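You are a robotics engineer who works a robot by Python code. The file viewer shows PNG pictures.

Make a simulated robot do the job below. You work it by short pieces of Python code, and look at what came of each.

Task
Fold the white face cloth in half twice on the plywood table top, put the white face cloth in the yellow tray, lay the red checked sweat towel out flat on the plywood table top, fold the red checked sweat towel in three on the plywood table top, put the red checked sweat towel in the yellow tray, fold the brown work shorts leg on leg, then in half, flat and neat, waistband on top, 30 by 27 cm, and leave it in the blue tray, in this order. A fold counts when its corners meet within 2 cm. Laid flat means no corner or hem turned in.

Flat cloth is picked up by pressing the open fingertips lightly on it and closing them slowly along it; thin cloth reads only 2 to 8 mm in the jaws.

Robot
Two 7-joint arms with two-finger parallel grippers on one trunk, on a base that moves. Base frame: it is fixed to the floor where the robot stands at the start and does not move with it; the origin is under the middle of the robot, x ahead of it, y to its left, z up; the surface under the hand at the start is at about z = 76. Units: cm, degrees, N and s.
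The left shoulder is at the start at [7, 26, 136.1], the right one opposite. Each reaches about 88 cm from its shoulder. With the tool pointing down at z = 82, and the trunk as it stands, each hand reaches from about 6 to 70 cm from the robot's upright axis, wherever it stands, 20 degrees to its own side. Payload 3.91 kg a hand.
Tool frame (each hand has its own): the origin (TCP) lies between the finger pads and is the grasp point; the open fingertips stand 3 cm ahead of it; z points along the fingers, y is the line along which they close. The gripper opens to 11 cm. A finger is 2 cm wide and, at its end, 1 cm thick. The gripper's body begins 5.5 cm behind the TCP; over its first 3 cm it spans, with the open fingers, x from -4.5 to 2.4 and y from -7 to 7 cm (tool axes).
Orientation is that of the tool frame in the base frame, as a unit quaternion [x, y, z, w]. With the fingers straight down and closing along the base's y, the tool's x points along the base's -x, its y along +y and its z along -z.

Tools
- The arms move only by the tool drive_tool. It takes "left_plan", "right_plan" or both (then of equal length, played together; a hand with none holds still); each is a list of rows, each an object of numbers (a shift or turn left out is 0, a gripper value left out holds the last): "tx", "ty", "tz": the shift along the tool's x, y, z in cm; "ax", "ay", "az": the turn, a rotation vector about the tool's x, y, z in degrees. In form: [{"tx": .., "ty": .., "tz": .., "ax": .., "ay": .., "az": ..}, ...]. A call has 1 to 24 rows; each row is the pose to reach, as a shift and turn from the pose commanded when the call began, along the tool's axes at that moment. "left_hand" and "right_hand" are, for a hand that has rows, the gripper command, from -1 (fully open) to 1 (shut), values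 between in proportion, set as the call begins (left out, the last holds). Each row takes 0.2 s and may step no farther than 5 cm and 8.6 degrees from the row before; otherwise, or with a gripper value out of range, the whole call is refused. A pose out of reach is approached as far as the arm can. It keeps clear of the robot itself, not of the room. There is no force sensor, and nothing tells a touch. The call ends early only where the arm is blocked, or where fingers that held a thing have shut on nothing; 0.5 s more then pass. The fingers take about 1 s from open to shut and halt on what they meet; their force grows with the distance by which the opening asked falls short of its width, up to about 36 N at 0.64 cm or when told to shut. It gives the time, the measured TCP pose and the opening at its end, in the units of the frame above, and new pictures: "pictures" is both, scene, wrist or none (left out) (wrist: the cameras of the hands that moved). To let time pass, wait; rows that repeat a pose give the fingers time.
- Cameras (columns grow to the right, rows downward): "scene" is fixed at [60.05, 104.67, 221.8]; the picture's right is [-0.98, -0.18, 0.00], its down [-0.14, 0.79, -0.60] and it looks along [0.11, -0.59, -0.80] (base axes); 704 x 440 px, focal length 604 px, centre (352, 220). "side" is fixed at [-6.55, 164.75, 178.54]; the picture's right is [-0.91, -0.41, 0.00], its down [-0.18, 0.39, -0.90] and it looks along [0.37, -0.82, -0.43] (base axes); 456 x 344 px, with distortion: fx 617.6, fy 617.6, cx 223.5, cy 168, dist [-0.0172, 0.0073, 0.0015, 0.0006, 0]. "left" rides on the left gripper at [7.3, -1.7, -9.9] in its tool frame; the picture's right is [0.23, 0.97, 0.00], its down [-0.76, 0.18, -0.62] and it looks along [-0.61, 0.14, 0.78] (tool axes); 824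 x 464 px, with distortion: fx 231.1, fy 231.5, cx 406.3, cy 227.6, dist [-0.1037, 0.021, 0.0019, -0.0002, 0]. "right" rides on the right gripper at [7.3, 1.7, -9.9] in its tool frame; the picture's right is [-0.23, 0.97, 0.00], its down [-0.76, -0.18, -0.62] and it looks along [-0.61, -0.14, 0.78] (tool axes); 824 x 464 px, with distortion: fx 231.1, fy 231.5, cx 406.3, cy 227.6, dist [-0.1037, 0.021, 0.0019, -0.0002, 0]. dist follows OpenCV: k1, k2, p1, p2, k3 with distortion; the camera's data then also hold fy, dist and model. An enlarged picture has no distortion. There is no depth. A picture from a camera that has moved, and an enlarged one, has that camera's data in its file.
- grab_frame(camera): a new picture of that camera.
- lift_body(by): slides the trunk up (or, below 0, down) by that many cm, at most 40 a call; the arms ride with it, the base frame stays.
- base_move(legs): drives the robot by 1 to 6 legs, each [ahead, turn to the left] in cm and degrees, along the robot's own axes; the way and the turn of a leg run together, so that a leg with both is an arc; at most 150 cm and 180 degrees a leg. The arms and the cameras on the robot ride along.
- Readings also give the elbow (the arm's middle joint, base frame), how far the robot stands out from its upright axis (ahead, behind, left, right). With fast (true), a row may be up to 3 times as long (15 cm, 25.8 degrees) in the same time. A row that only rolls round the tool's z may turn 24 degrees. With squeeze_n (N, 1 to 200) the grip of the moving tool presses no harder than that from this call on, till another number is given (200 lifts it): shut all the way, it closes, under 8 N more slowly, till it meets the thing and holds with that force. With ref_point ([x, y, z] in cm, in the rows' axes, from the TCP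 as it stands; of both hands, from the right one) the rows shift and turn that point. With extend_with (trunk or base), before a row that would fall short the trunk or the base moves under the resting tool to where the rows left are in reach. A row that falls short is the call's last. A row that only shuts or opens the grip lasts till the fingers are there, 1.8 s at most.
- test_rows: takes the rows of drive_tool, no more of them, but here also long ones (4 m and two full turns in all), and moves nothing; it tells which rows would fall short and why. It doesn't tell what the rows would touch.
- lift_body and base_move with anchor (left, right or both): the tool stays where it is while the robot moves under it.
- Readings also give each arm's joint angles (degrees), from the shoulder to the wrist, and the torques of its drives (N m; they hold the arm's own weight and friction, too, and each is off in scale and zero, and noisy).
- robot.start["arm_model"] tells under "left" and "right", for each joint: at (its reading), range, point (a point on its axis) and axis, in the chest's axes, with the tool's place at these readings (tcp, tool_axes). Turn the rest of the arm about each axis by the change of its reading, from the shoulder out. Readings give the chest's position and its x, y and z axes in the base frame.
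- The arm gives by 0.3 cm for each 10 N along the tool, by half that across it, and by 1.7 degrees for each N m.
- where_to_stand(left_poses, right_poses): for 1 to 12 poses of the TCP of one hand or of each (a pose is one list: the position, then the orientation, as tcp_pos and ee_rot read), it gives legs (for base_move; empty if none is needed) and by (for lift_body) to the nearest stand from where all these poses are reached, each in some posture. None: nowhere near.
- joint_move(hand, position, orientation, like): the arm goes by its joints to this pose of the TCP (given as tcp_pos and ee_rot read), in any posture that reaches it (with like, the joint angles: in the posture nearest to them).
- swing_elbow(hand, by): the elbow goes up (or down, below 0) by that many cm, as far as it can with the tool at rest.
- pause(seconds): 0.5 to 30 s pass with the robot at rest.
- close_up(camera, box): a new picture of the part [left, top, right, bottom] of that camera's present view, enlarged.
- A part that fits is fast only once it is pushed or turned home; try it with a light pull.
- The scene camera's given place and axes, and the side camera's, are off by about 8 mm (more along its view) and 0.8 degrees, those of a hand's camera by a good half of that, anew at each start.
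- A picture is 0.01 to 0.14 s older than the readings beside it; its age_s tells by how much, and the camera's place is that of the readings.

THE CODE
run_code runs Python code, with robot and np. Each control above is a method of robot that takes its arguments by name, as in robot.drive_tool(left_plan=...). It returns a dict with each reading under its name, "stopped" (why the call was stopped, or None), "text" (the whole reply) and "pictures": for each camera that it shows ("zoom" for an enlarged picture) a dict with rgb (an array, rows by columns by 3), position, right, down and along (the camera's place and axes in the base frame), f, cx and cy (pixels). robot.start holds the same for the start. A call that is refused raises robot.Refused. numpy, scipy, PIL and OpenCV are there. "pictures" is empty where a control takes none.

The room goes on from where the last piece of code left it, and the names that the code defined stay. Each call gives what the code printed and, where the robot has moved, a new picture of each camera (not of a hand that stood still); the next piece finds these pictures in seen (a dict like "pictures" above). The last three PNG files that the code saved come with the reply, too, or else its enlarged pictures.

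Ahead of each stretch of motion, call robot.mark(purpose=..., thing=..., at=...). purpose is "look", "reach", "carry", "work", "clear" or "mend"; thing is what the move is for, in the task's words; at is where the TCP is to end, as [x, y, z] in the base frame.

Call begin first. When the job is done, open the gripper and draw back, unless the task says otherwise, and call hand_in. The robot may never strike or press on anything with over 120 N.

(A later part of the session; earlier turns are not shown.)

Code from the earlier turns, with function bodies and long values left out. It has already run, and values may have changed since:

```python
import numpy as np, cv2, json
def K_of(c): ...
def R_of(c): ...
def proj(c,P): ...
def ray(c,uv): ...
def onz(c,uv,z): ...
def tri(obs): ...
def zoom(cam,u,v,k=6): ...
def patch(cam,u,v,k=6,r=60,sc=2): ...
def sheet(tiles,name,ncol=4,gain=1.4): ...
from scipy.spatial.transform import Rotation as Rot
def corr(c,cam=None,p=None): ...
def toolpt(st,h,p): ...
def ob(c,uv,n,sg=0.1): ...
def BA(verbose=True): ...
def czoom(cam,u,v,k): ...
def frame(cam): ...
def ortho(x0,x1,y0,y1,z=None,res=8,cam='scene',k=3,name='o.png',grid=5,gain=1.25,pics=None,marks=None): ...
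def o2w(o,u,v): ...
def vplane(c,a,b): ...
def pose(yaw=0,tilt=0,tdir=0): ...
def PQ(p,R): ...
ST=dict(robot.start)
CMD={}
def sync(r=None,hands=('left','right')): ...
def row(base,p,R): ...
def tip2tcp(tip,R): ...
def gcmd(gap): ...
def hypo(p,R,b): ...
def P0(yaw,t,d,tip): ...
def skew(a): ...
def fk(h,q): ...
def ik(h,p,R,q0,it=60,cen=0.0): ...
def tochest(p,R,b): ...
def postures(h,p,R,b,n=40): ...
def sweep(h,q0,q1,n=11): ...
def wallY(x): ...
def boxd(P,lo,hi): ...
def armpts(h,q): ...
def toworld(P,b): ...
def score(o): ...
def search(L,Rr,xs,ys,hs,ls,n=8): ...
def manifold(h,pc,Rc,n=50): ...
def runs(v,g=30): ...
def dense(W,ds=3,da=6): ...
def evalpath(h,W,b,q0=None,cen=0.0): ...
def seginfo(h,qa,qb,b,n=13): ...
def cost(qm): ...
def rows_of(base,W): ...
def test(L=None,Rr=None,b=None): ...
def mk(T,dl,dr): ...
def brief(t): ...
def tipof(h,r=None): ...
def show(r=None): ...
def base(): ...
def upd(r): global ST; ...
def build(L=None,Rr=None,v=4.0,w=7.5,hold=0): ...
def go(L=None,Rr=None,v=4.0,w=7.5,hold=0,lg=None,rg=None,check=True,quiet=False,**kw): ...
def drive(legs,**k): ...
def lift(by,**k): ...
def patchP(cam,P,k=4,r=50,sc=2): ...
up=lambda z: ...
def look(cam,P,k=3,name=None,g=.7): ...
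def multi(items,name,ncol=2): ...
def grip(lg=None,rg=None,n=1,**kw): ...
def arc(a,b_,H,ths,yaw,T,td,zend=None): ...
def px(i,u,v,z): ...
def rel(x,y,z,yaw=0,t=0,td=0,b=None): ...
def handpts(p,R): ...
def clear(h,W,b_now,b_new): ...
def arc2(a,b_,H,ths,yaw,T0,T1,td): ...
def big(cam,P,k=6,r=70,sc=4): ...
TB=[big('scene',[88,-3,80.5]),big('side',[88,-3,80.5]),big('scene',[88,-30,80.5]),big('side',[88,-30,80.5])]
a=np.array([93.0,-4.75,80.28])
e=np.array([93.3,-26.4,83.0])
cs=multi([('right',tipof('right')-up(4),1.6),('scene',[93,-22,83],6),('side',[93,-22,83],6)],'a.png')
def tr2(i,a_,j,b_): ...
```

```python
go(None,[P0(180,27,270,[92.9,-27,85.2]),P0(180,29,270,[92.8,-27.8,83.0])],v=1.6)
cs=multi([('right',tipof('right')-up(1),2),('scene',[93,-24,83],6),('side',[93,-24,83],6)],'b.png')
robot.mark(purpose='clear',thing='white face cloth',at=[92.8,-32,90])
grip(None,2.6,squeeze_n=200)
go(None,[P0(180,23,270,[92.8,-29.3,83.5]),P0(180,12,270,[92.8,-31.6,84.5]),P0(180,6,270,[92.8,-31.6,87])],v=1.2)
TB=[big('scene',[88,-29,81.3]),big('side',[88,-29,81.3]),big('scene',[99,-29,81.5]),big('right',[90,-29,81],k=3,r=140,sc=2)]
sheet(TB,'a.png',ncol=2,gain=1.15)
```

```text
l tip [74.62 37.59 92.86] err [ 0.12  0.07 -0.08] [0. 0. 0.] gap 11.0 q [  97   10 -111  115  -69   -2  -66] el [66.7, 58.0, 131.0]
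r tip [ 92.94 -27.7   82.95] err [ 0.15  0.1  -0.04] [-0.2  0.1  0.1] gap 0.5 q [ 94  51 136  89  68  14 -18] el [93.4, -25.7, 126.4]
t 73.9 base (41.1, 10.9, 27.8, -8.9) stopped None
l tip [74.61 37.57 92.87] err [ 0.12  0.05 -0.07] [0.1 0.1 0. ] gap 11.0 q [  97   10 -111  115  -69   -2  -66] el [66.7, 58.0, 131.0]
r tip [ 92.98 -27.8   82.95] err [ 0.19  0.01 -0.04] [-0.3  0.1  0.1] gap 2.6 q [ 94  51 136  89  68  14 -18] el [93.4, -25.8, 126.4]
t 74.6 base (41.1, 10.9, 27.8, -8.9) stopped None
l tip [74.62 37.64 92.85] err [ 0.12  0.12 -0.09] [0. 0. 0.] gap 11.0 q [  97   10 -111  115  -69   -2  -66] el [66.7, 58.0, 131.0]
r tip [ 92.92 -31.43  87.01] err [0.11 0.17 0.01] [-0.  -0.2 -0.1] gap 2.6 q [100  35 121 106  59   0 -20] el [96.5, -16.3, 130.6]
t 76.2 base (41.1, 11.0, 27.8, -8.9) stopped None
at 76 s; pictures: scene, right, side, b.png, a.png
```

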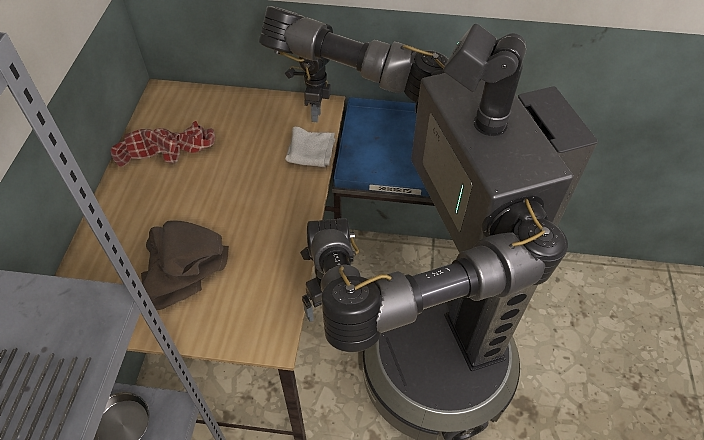

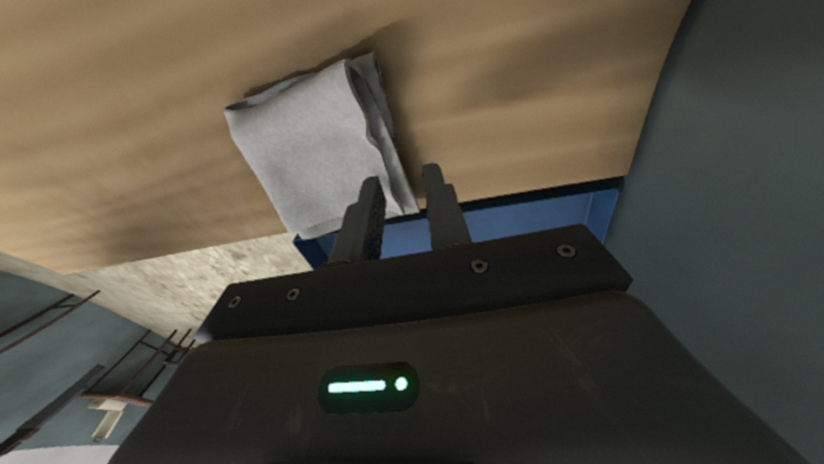

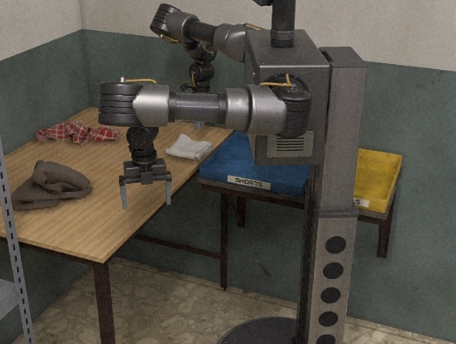

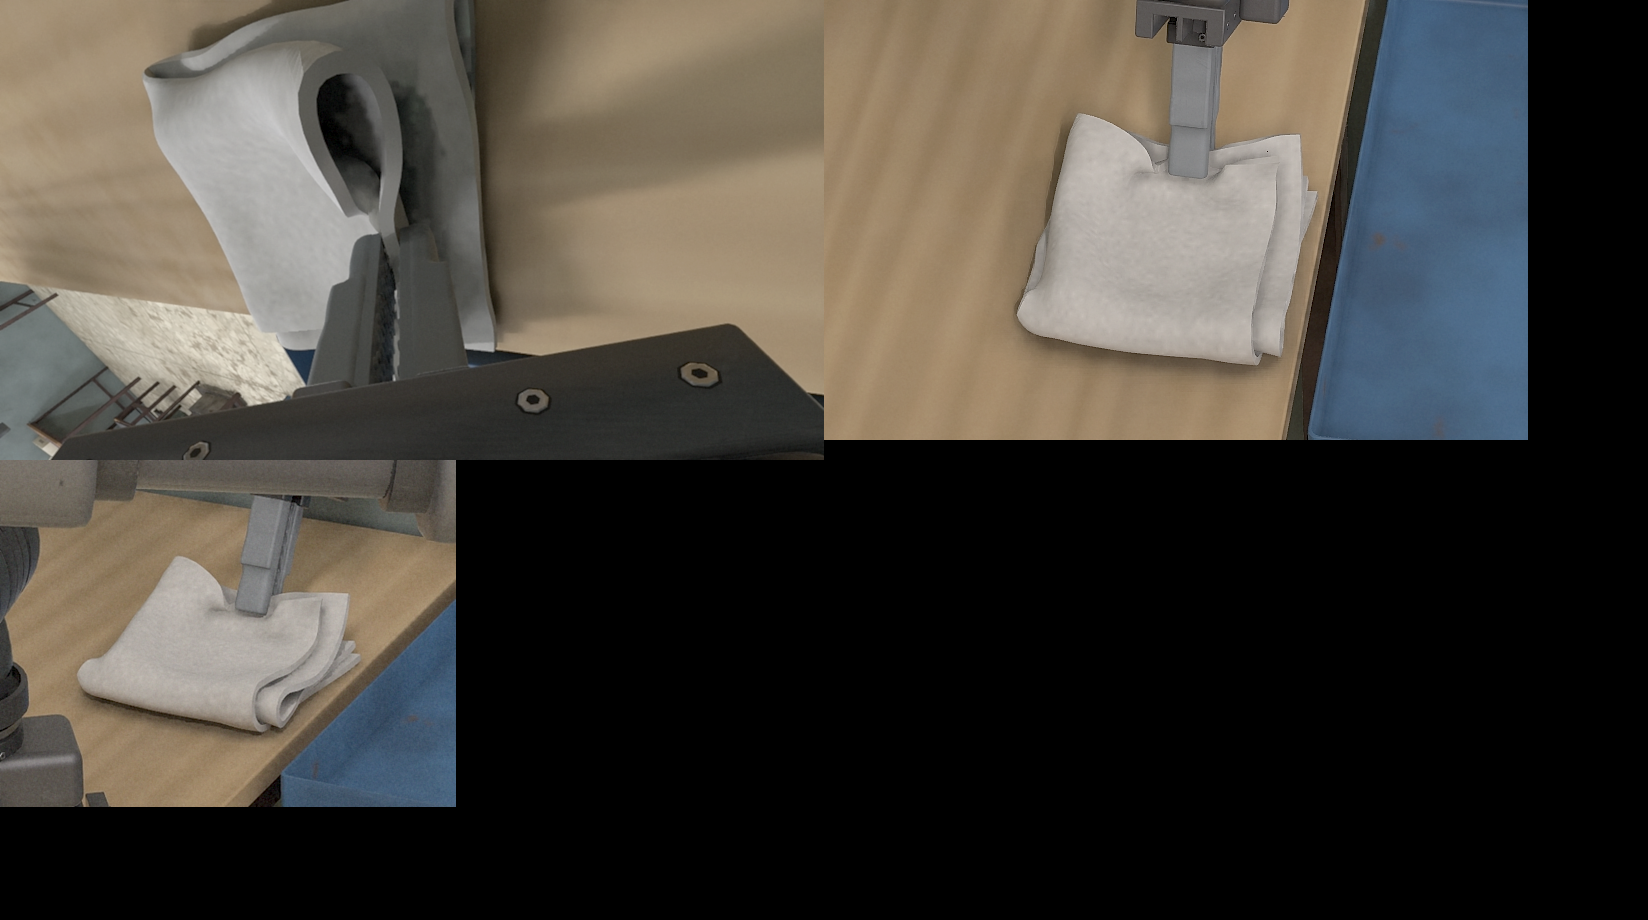

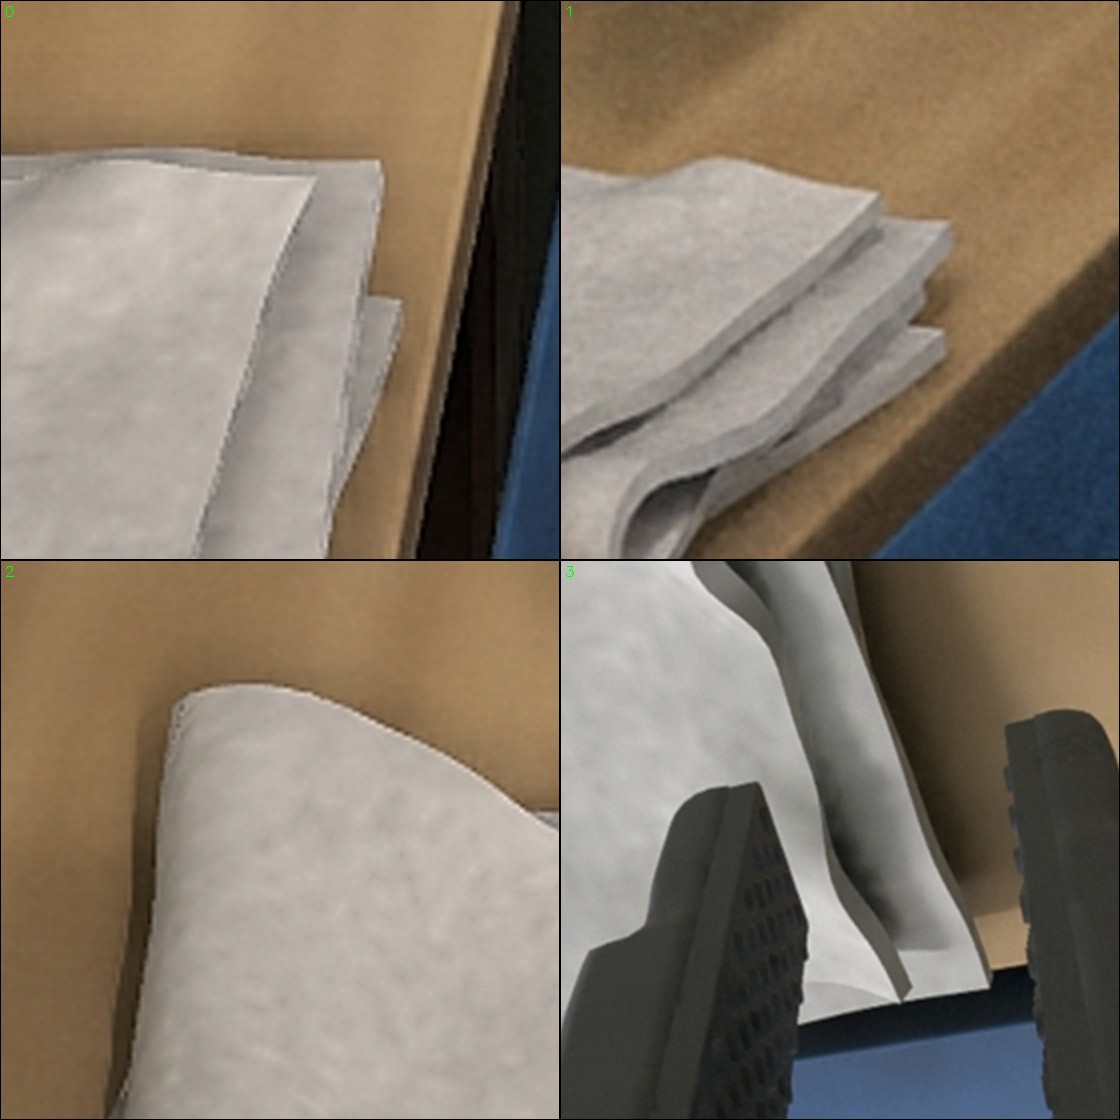

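```python
print('top',*tri([(TB[0],(316,178)),(TB[1],(879-560,192)),(TB[3],(903-560,1001-560))]))
print('2nd',*tri([(TB[0],(380,161)),(TB[1],(949-560,222)),(TB[3],(990-560,987-560))]))
print('bottom',*tri([(TB[0],(401,300)),(TB[1],(943-560,329))]))
print('3rd',onz(TB[1],(925-560,283),81.1))
cs=multi([('right',[93,-26,82],2),('scene',[93,-24,82],6),('side',[93,-24,82],6)],'a.png')
```

```text
top [ 87.65 -29.7   82.61] [np.float64(0.036708458744645935), np.float64(0.02882575542357286), np.float64(0.039012186041451936)]
2nd [ 87.05 -31.02  81.69] [np.float64(0.04694362399879625), np.float64(0.013150413582099363), np.float64(0.04966943636381464)]
bottom [ 86.49 -29.67  80.49] [np.float64(0.016890728120355653), np.float64(0.016890728120360892)]
3rd [ 86.95 -29.91  81.1 ]
at 76 s; pictures: a.png
```

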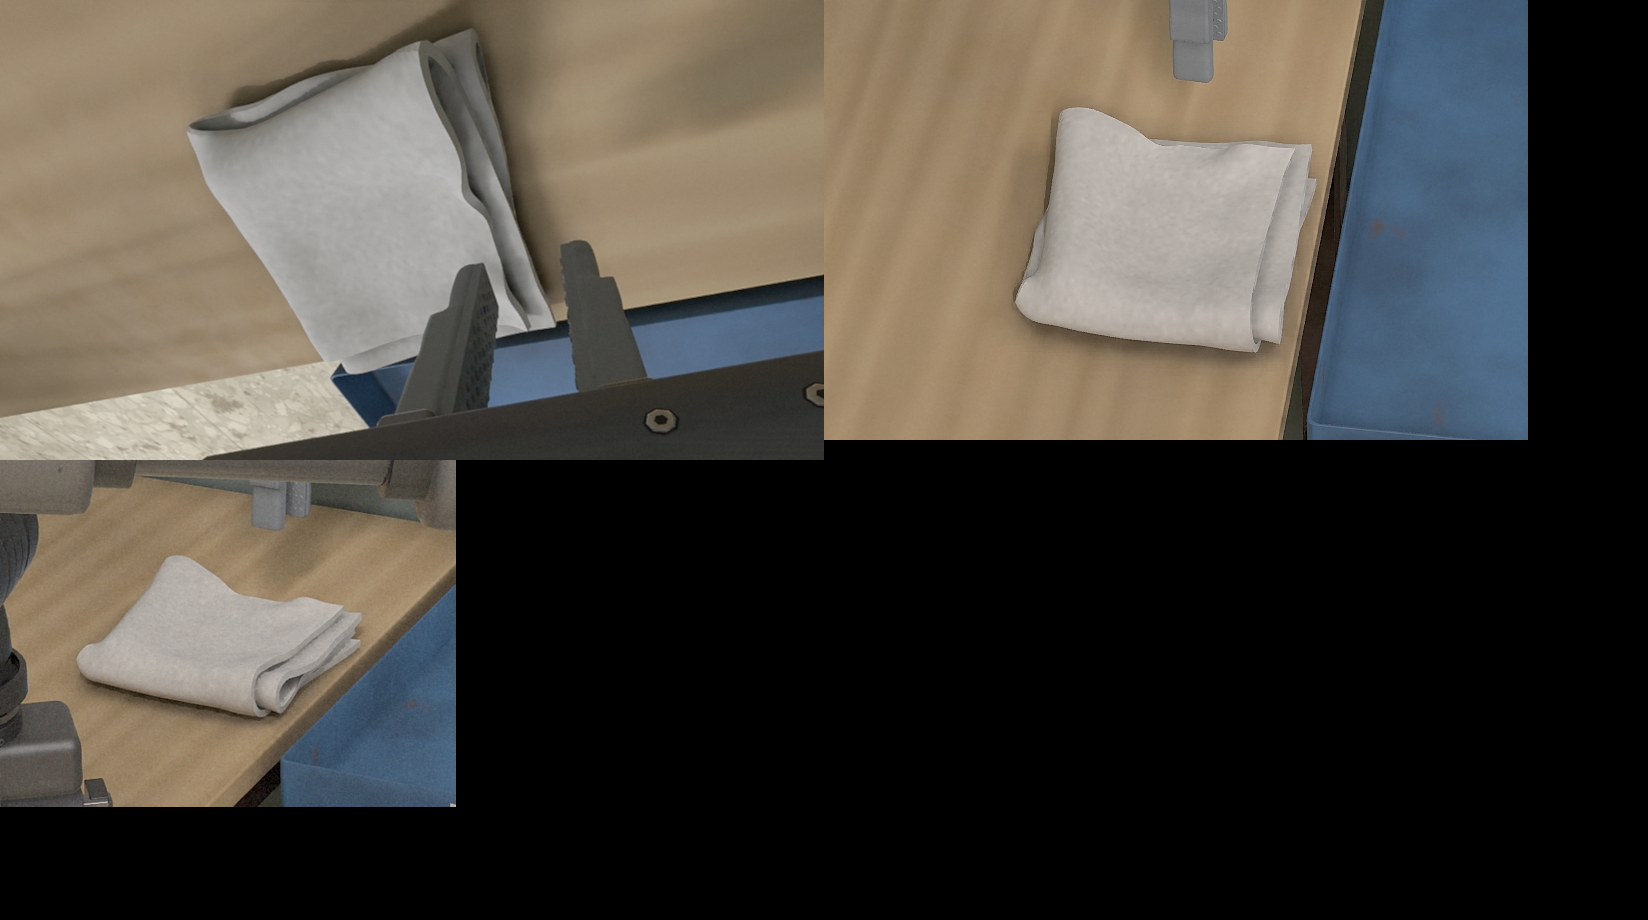

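```python
print(px(1,1140,338,80.5))
robot.pause(seconds=1.0)
a=np.array([93.2,-17.9,80.8])
robot.mark(purpose='reach',thing='white face cloth',at=[93.2,-17.3,83.7])
go(None,[P0(180,8,90,[93.2,-20,87]),P0(180,12,90,a+up(3.5)),P0(180,12,90,a)],v=[3.5,2.5,1.1],rg=5.2)
cs=multi([('right',a,2.5),('side',a,6)],'b.png')
grip(None,0,squeeze_n=20)
cs=multi([('right',a,2.5),('scene',a,6),('side',a,6)],'a.png')
```

```text
[ 93.49 -16.81  80.5 ]
l tip [74.58 37.61 92.86] err [ 0.08  0.09 -0.08] [0. 0. 0.] gap 11.0 q [  98   10 -111  115  -69   -2  -66] el [66.7, 58.0, 131.0]
r tip [ 93.3  -17.81  80.85] err [0.1  0.1  0.05] [-0.  -0.1 -0.2] gap 5.21 q [ 86  -2 128 115  44 -16  14] el [93.1, 8.0, 122.8]
t 79.5 base (41.0, 10.9, 27.8, -9.0) stopped None
l tip [74.57 37.61 92.87] err [ 0.07  0.09 -0.07] [0. 0. 0.] gap 11.0 q [  98   10 -111  115  -69   -2  -66] el [66.7, 58.0, 131.0]
r tip [ 93.32 -17.7   80.98] err [0.11 0.21 0.18] [-0.  -0.2  0. ] gap 1.62 q [ 86  -3 128 115  44 -16  14] el [93.1, 8.1, 122.9]
t 82.4 base (41.0, 10.9, 27.8, -9.0) stopped None
at 82 s; pictures: scene, right, side, b.png, a.png
```

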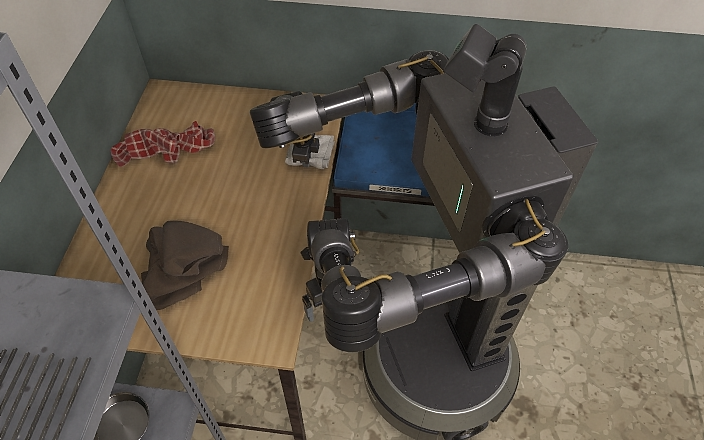

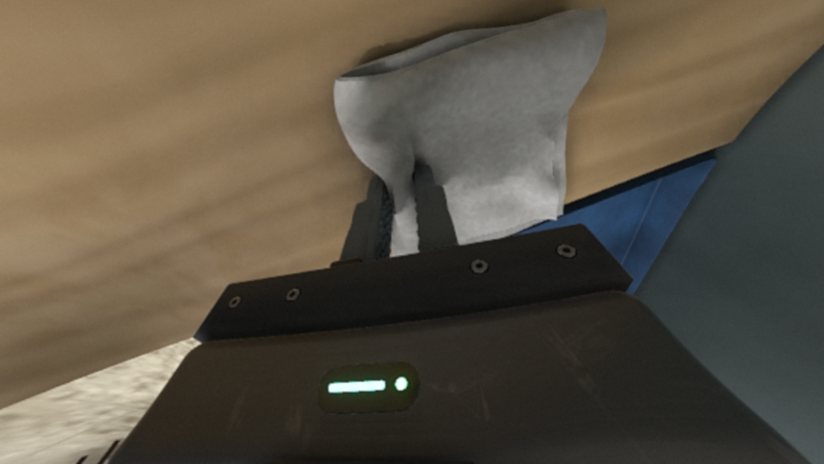

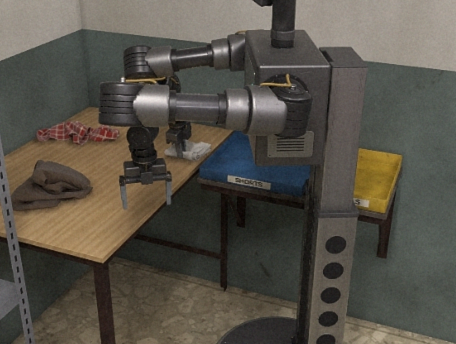

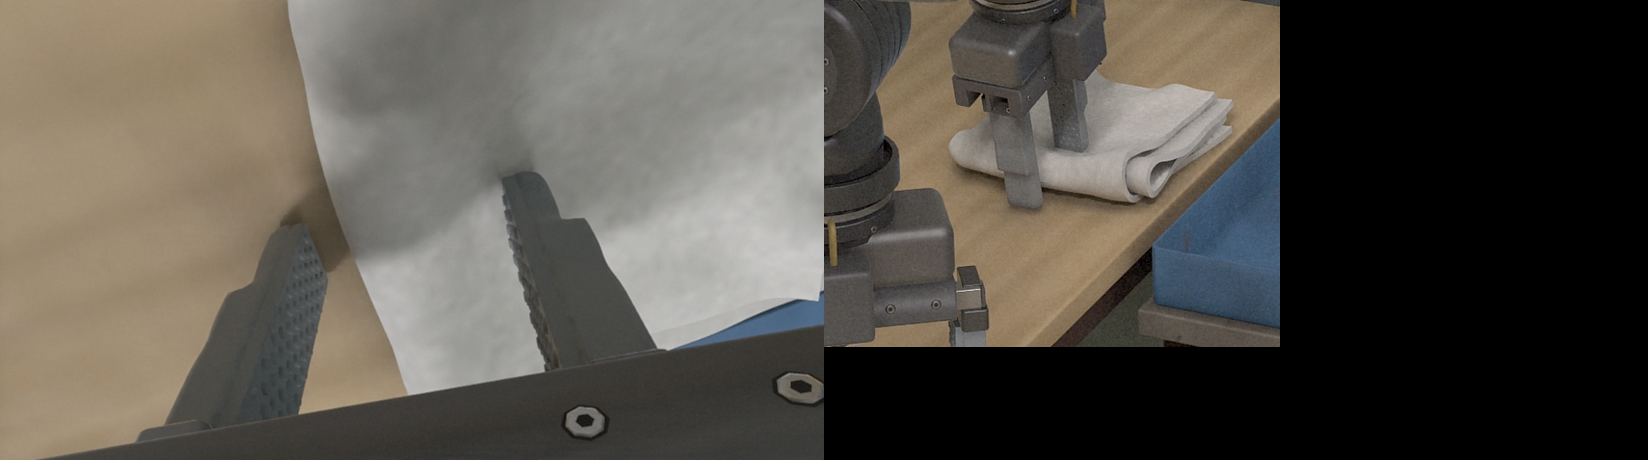

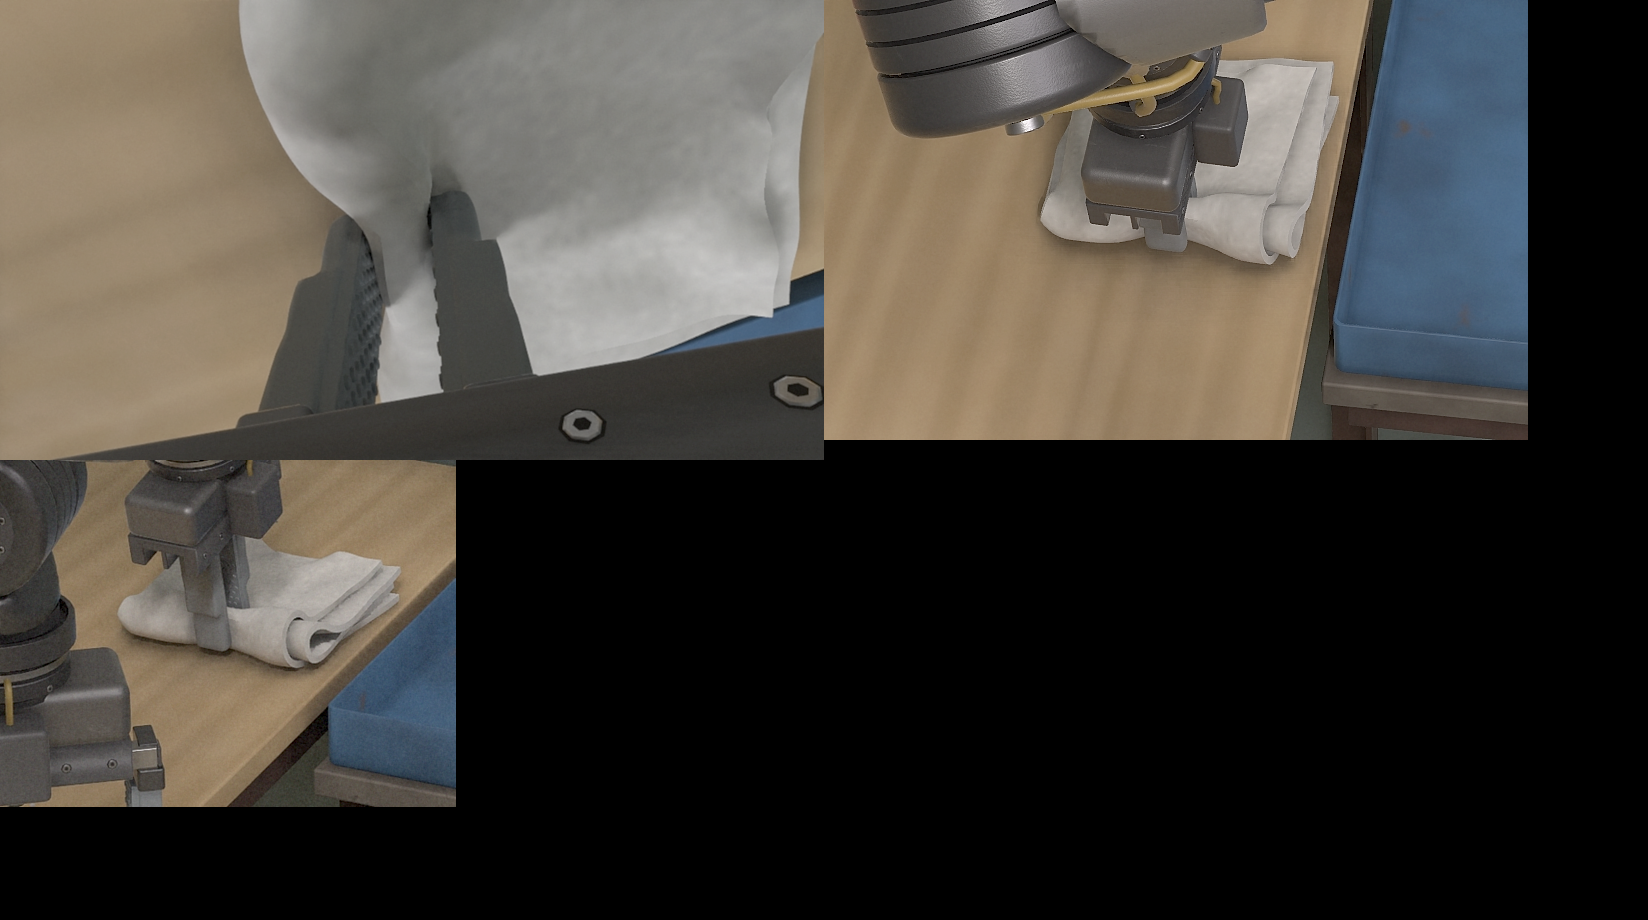

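```python
bt=(-6,-0.7,0,-9)
Wt=[P0(182.3,10,92,[31,-43,98]),P0(182.3,20,92,[31,-46,91]),P0(182.3,20,92,[31,-38,77.5])]
print(brief(test(None,Wt,bt)),score(evalpath('right',Wt,bt,q0=ST['right_joint angles'])))
robot.mark(purpose='carry',thing='white face cloth',at=[31,-38,80])
go(None,[P0(180,10,90,[93.2,-18.5,85]),P0(183,8,90,[93.2,-20,91]),P0(190,6,95,[93.2,-19,97]),hypo(*P0(182.3,10,92,[31,-42,98]),bt)],v=[1.6,2.2,2.5,3],rg=0,squeeze_n=25)
cs=multi([('right',tipof('right')-up(6),1.5),('scene',tipof('right')-up(6),6),('side',tipof('right')-up(6),6)],'a.png')
```

```text
r:row 3 (row 3: joint 2, 3 at its end ; short by 0.6 cm and 0.0  (0.2, 0, 11, 16)
l tip [74.62 37.57 92.87] err [ 0.13  0.05 -0.07] [0.1 0.1 0. ] gap 11.0 q [  98   10 -111  115  -69   -2  -66] el [66.7, 58.0, 131.0]
r tip [ 93.07  -8.21 106.96] err [ 0.06  0.15 -0.03] [-0.   0.2 -0.1] gap 1.43 q [130 -19 123 136  42  10 -25] el [80.6, 13.3, 149.5]
t 86.6 base (41.1, 10.9, 27.8, -8.9) stopped None
at 88 s; pictures: scene, right, side, a.png
```

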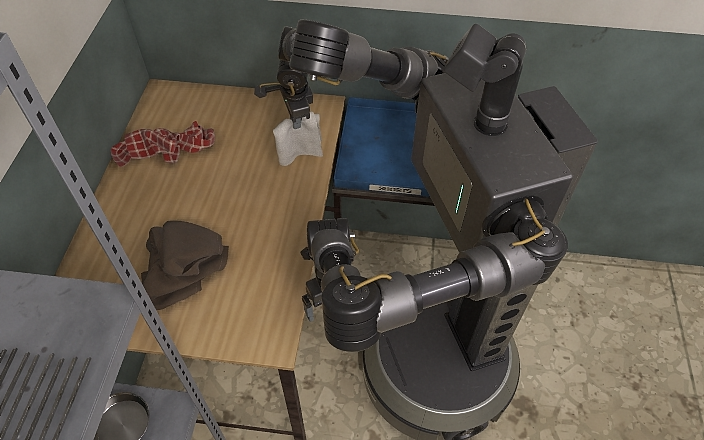

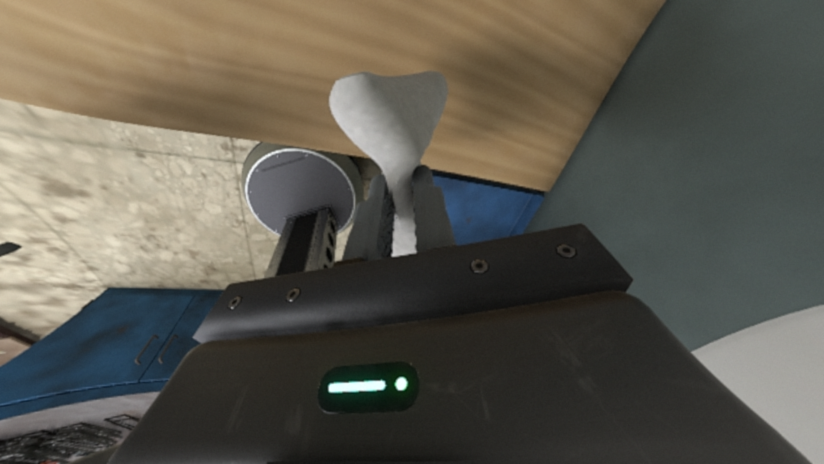

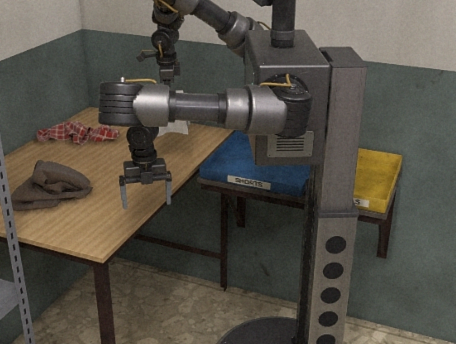

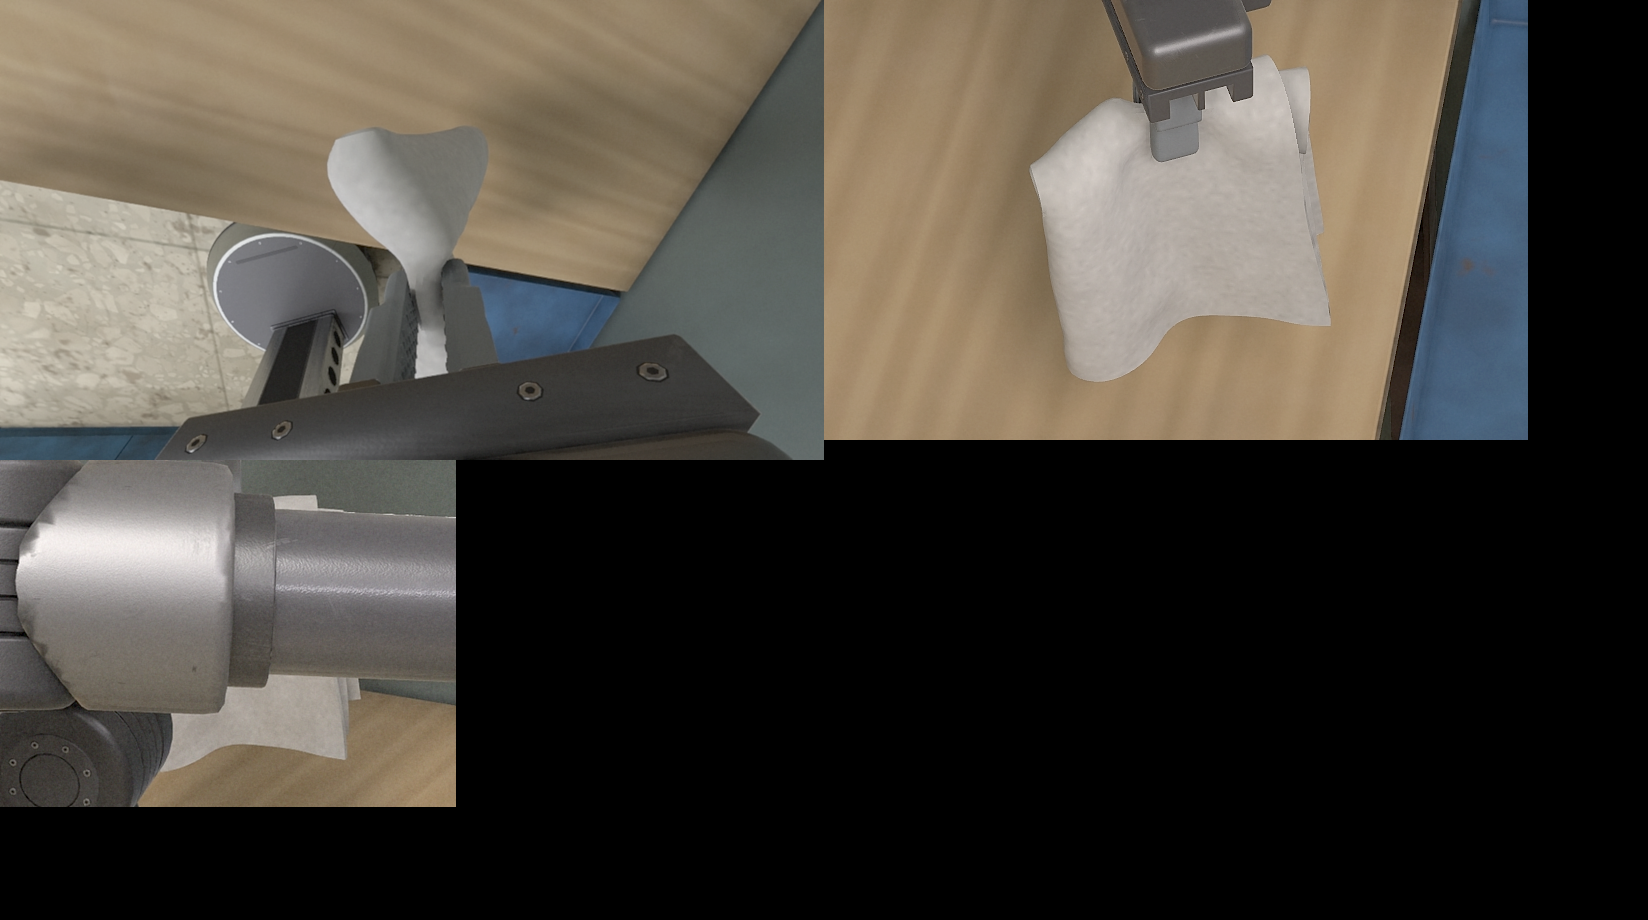

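```python
def hypo(p,R,b):
    cp=np.array(ST['chest position']); ax=np.array(ST['chest axes']); h0=np.degrees(np.arctan2(ax[0][1],ax[0][0]))
    Rz=Rot.from_euler('z',h0-b[2],degrees=True)
    q=Rz.apply(np.array(p,float)-[b[0],b[1],0])+[cp[0],cp[1],(cp[2]-136.13)-b[3]]
    return q,Rz*R
Wt=[P0(182.3,10,92,[31,-43,98]),P0(182.3,20,92,[31,-46,88]),P0(182.3,15,92,[31,-38,77.3])]
for bt in[(-6,-0.7,0,-9),(-6,0,2,-9)]:
    print(brief(test(None,Wt,bt)),score(evalpath('right',Wt,bt,q0=ST['right_joint angles'])))
drive([[-48.5,-27]])
cs=multi([('right',[31,-45,77],1.3),('scene',[31,-40,85],4),('side',[31,-40,88],4)],'a.png')
```

```text
every row is in reach (0.0, 0, 11, 16)
every row is in reach (0.0, 3, 11, 17)
l tip [36.37  7.48 92.84] err [0. 0. 0.] [0. 0. 0.] gap 11.0 q [  97   10 -111  115  -69   -2  -66] el [38.6, 29.2, 131.0]
r tip [ 31.89 -41.71 106.96] err [0. 0. 0.] [0. 0. 0.] gap 1.45 q [137 -13 135 136  28  10 -25] el [28.4, -20.2, 153.2]
t 92.8 base (-5.6, -0.9, 0.6, -9.0) stopped None
at 93 s; pictures: scene, right, left, side, a.png
```

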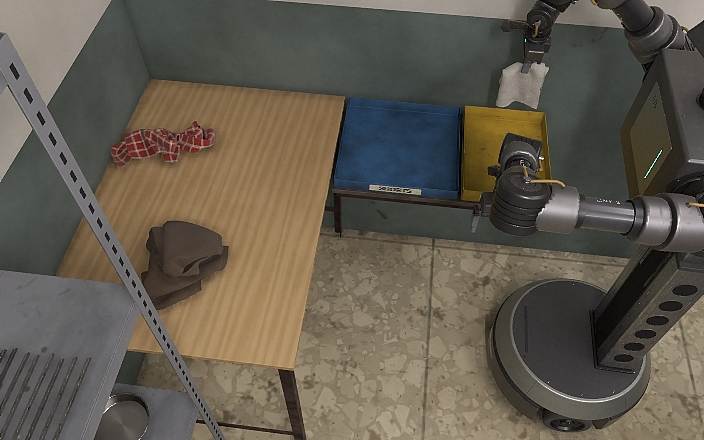

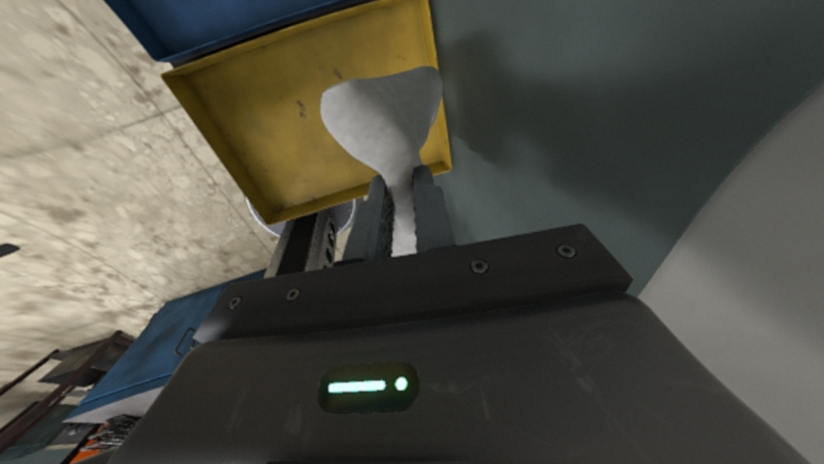

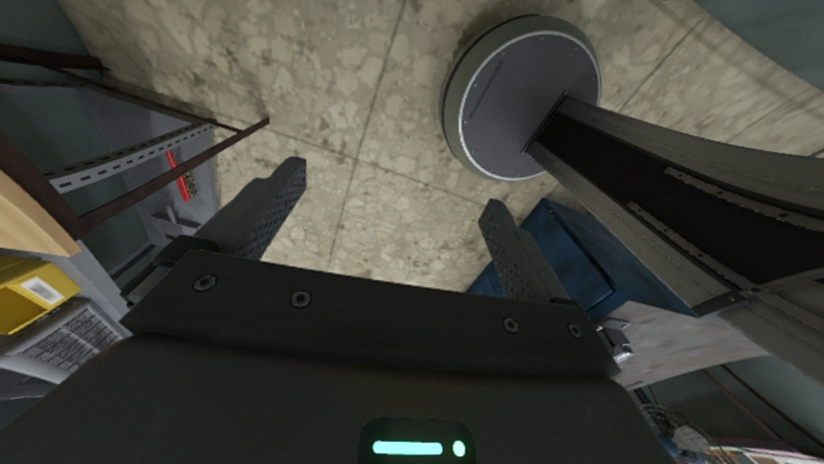

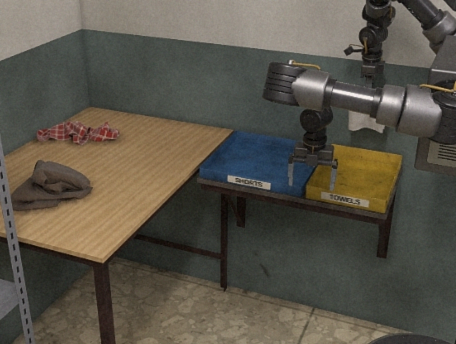

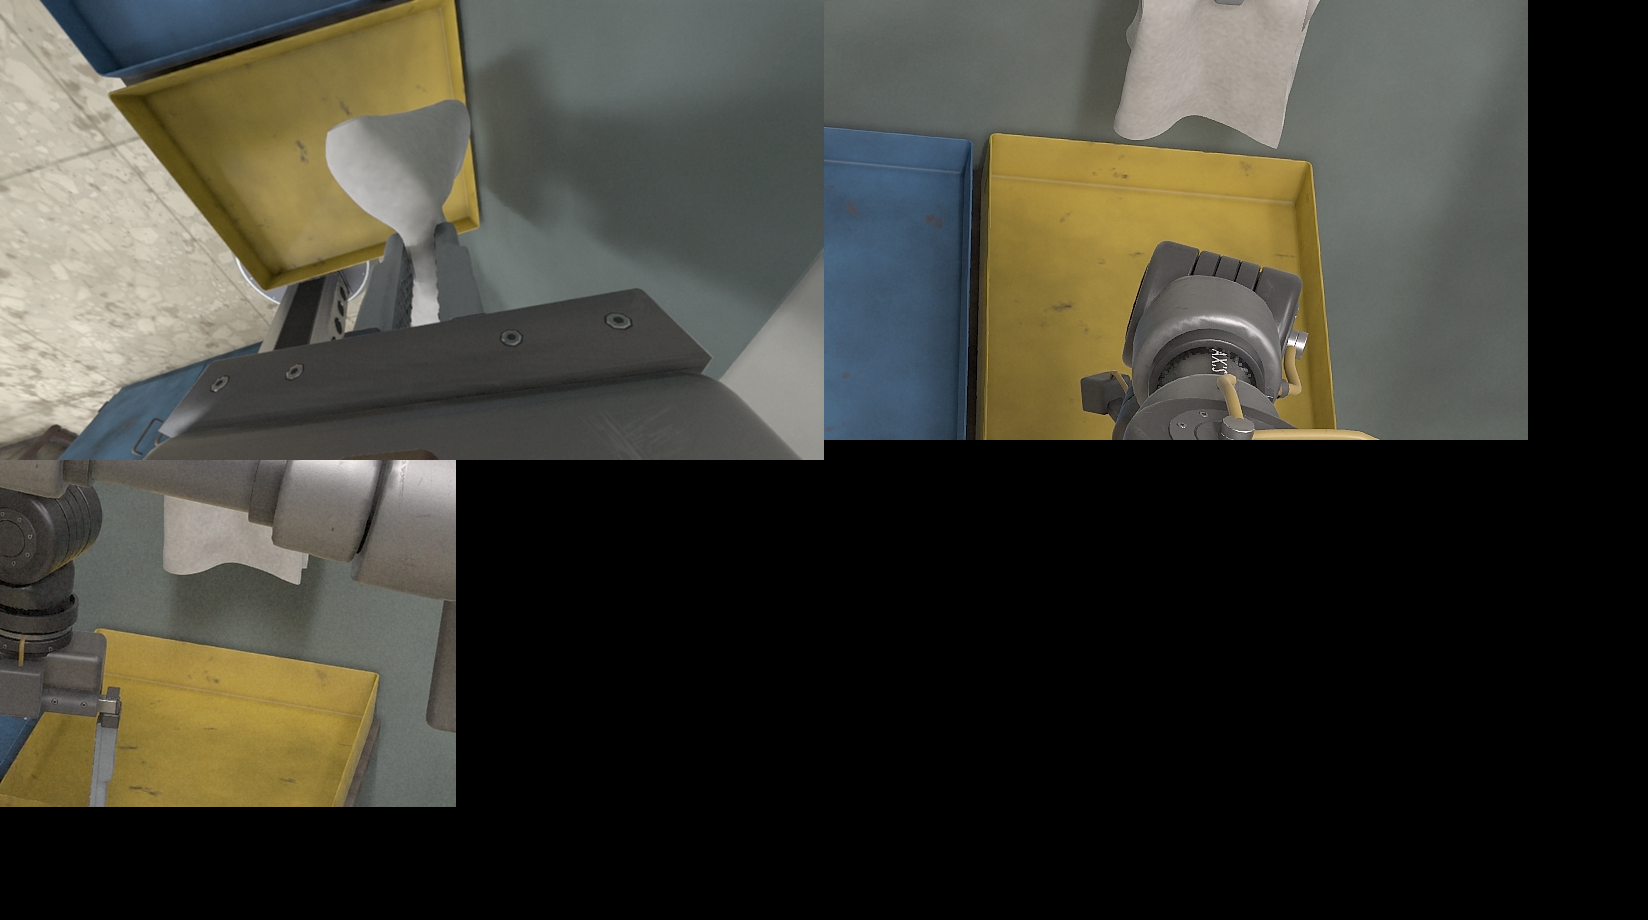

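```python
print('floor',tr2(1,(1062,307),2,(141,790)),tr2(0,(343,106),2,(141,790)),tr2(1,(1289,256),2,(346,745)))
print('corner',tr2(1,(1277,148),2,(300,584)),'loop',tr2(1,(1130,140),2,(176,575)))
print('rim',tr2(1,(1311,162),2,(378,674)),tr2(1,(991,134),2,(97,630)))
```

```text
floor (array([ 37.76, -44.02,  68.95]), 0.53) (array([ 37.74, -37.19,  72.05]), 0.99) (array([ 19.99, -46.15,  76.46]), 0.23)
corner (array([ 25.22, -39.83,  93.91]), 0.03) loop (array([ 36.21, -40.11,  92.69]), 0.01)
rim (array([ 19.03, -53.27,  80.8 ]), 0.1) (array([ 45.81, -52.3 ,  80.56]), 0.07)
at 93 s; pictures: none, as the robot has not moved
```

```python
for i,uv in[(1,(1108,254)),(1,(1065,217)),(1,(1062,307)),(1,(1110,349)),(2,(128,748)),(2,(141,790)),(2,(288,780)),(0,(343,106)),(0,(302,150))]: print(i,px(i,*uv,76.2))
print(tr2(1,(1062,307),2,(128,748)),tr2(1,(1062,307),0,(343,106)))
print(px(1,1150,187,76.2),px(2,250,696,76.2))
```

```text
1 [ 34.79 -44.24  76.2 ]
1 [ 38.53 -48.03  76.2 ]
1 [ 38.39 -37.44  76.2 ]
1 [ 34.34 -33.42  76.2 ]
2 [ 38.3  -37.11  76.2 ]
2 [ 35.06 -29.47  76.2 ]
2 [ 23.58 -37.01  76.2 ]
0 [ 38.7  -37.33  76.2 ]
0 [ 35.02 -30.02  76.2 ]
(array([ 38.39, -37.64,  75.96]), 0.04) (array([ 38.56, -37.32,  76.35]), 0.15)
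[ 31.42 -52.96  76.2 ] [ 30.58 -52.99  76.2 ]
at 93 s; pictures: none, as the robot has not moved
```

```python
W=[P0(182.3,25,92,[31.5,-45.5,94]),P0(182.3,28,92,[31.5,-46,90.5]),P0(182.3,28,92,[31.5,-43.7,87.5]),P0(182.3,26,92,[31.5,-41.3,84.3])]
print(score(evalpath('right',[CMD['right']]+W,base(),q0=ST['right_joint angles'])))
robot.mark(purpose='carry',thing='white face cloth',at=[31.5,-37.5,80.2])
go(None,W,v=[3,2,1.6,1.6])
cs=multi([('right',[31,-46,78],1.6),('scene',[31,-45,80],6),('side',[31,-45,80],6)],'a.png')
```

```text
(0.0, 0, 12, 12)
l tip [36.34  7.46 92.87] err [-0.03 -0.02  0.03] [-0.  -0.  -0.2] gap 11.0 q [  97   10 -111  115  -69   -2  -67] el [38.6, 29.2, 131.0]
r tip [ 31.46 -41.42  84.28] err [-0.05 -0.12 -0.02] [-0.  -0.4 -0.2] gap 1.32 q [ 95 -23 146 125  11 -20  11] el [37.0, -13.1, 128.1]
t 96.5 base (-5.6, -0.9, 0.6, -8.8) stopped None
at 97 s; pictures: scene, right, side, a.png
```

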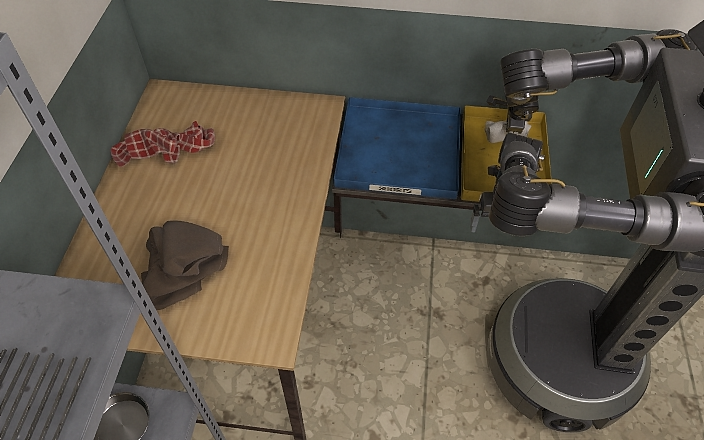

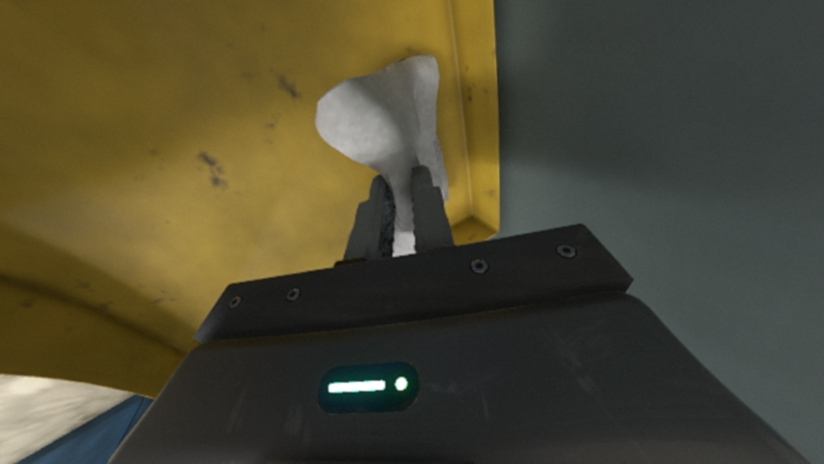

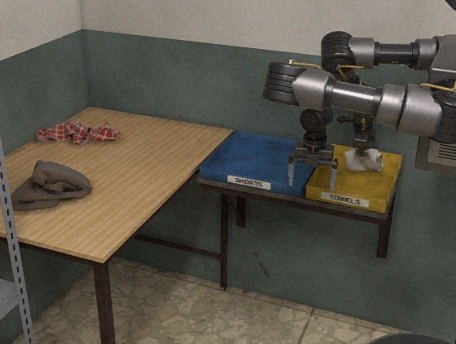

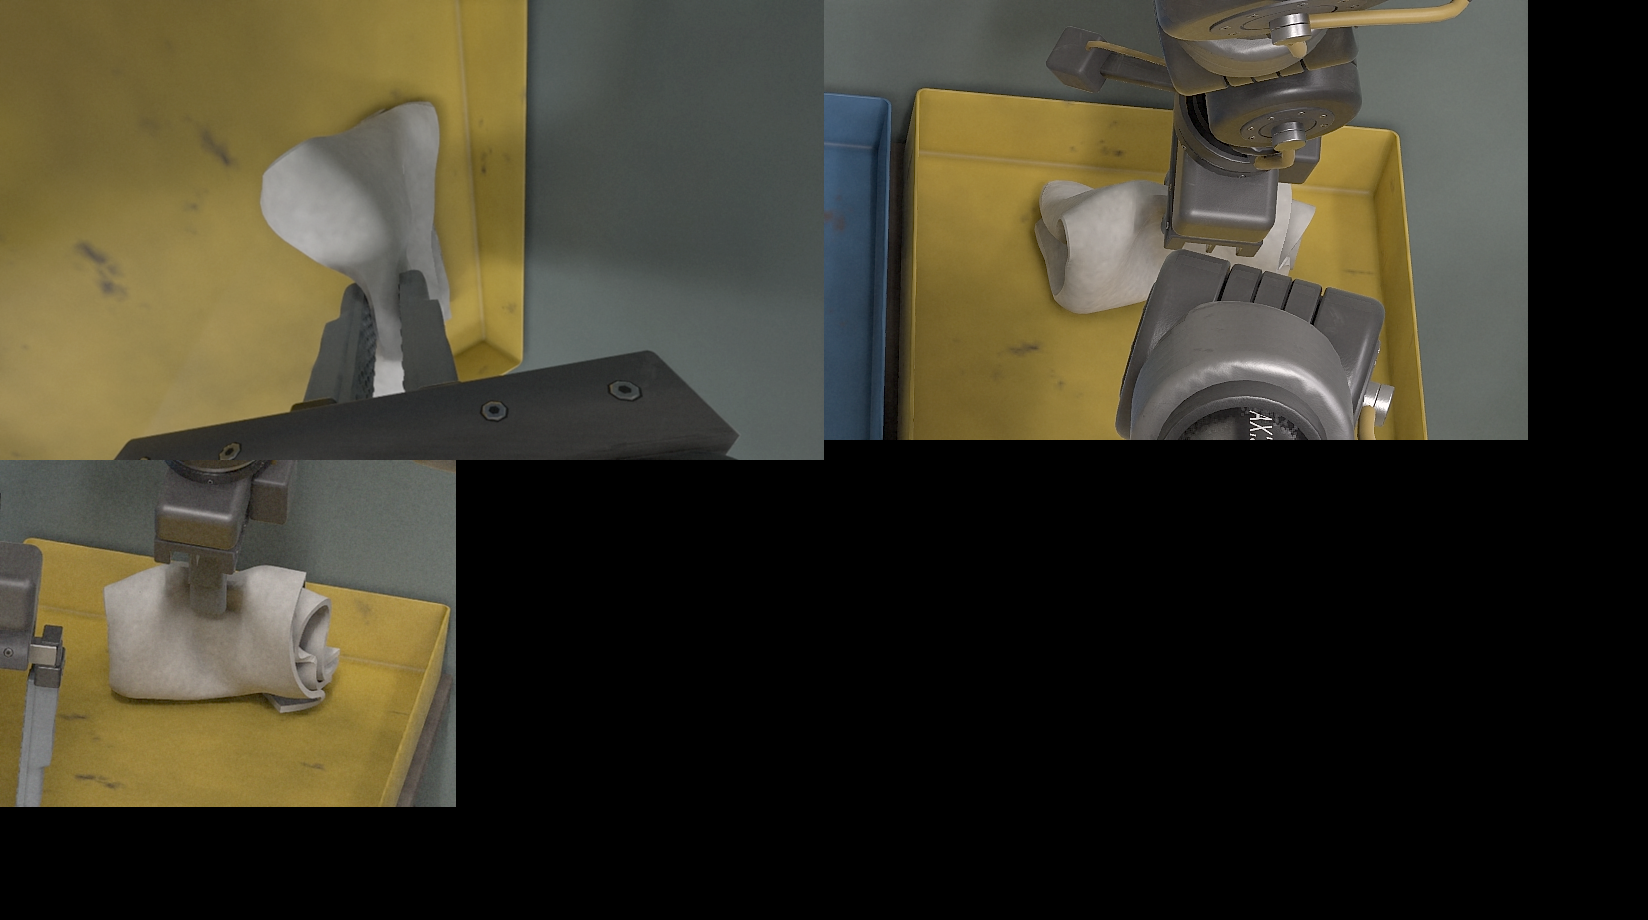

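```python
robot.mark(purpose='mend',thing='white face cloth',at=[31.5,-46,93])
go(None,[P0(182.3,28,92,[31.5,-42,91]),P0(182.3,32,92,[31.5,-47,90.8])],v=[2,1.8])
cs=multi([('right',[31,-46,78],1.6),('scene',[31,-46,82],6),('side',[31,-46,82],6)],'a.png')
```

```text
l tip [36.34  7.46 92.87] err [-0.03 -0.02  0.03] [-0.  -0.  -0.2] gap 11.0 q [  98   10 -111  115  -69   -2  -66] el [38.6, 29.2, 131.0]
r tip [ 31.47 -47.11  90.76] err [-0.03 -0.11 -0.04] [-0.  -0.3 -0.1] gap 1.32 q [102 -20 142 130  10 -20   3] el [37.5, -15.6, 132.4]
t 98.5 base (-5.6, -0.9, 0.6, -9.0) stopped None
at 101 s; pictures: scene, right, side, a.png
```

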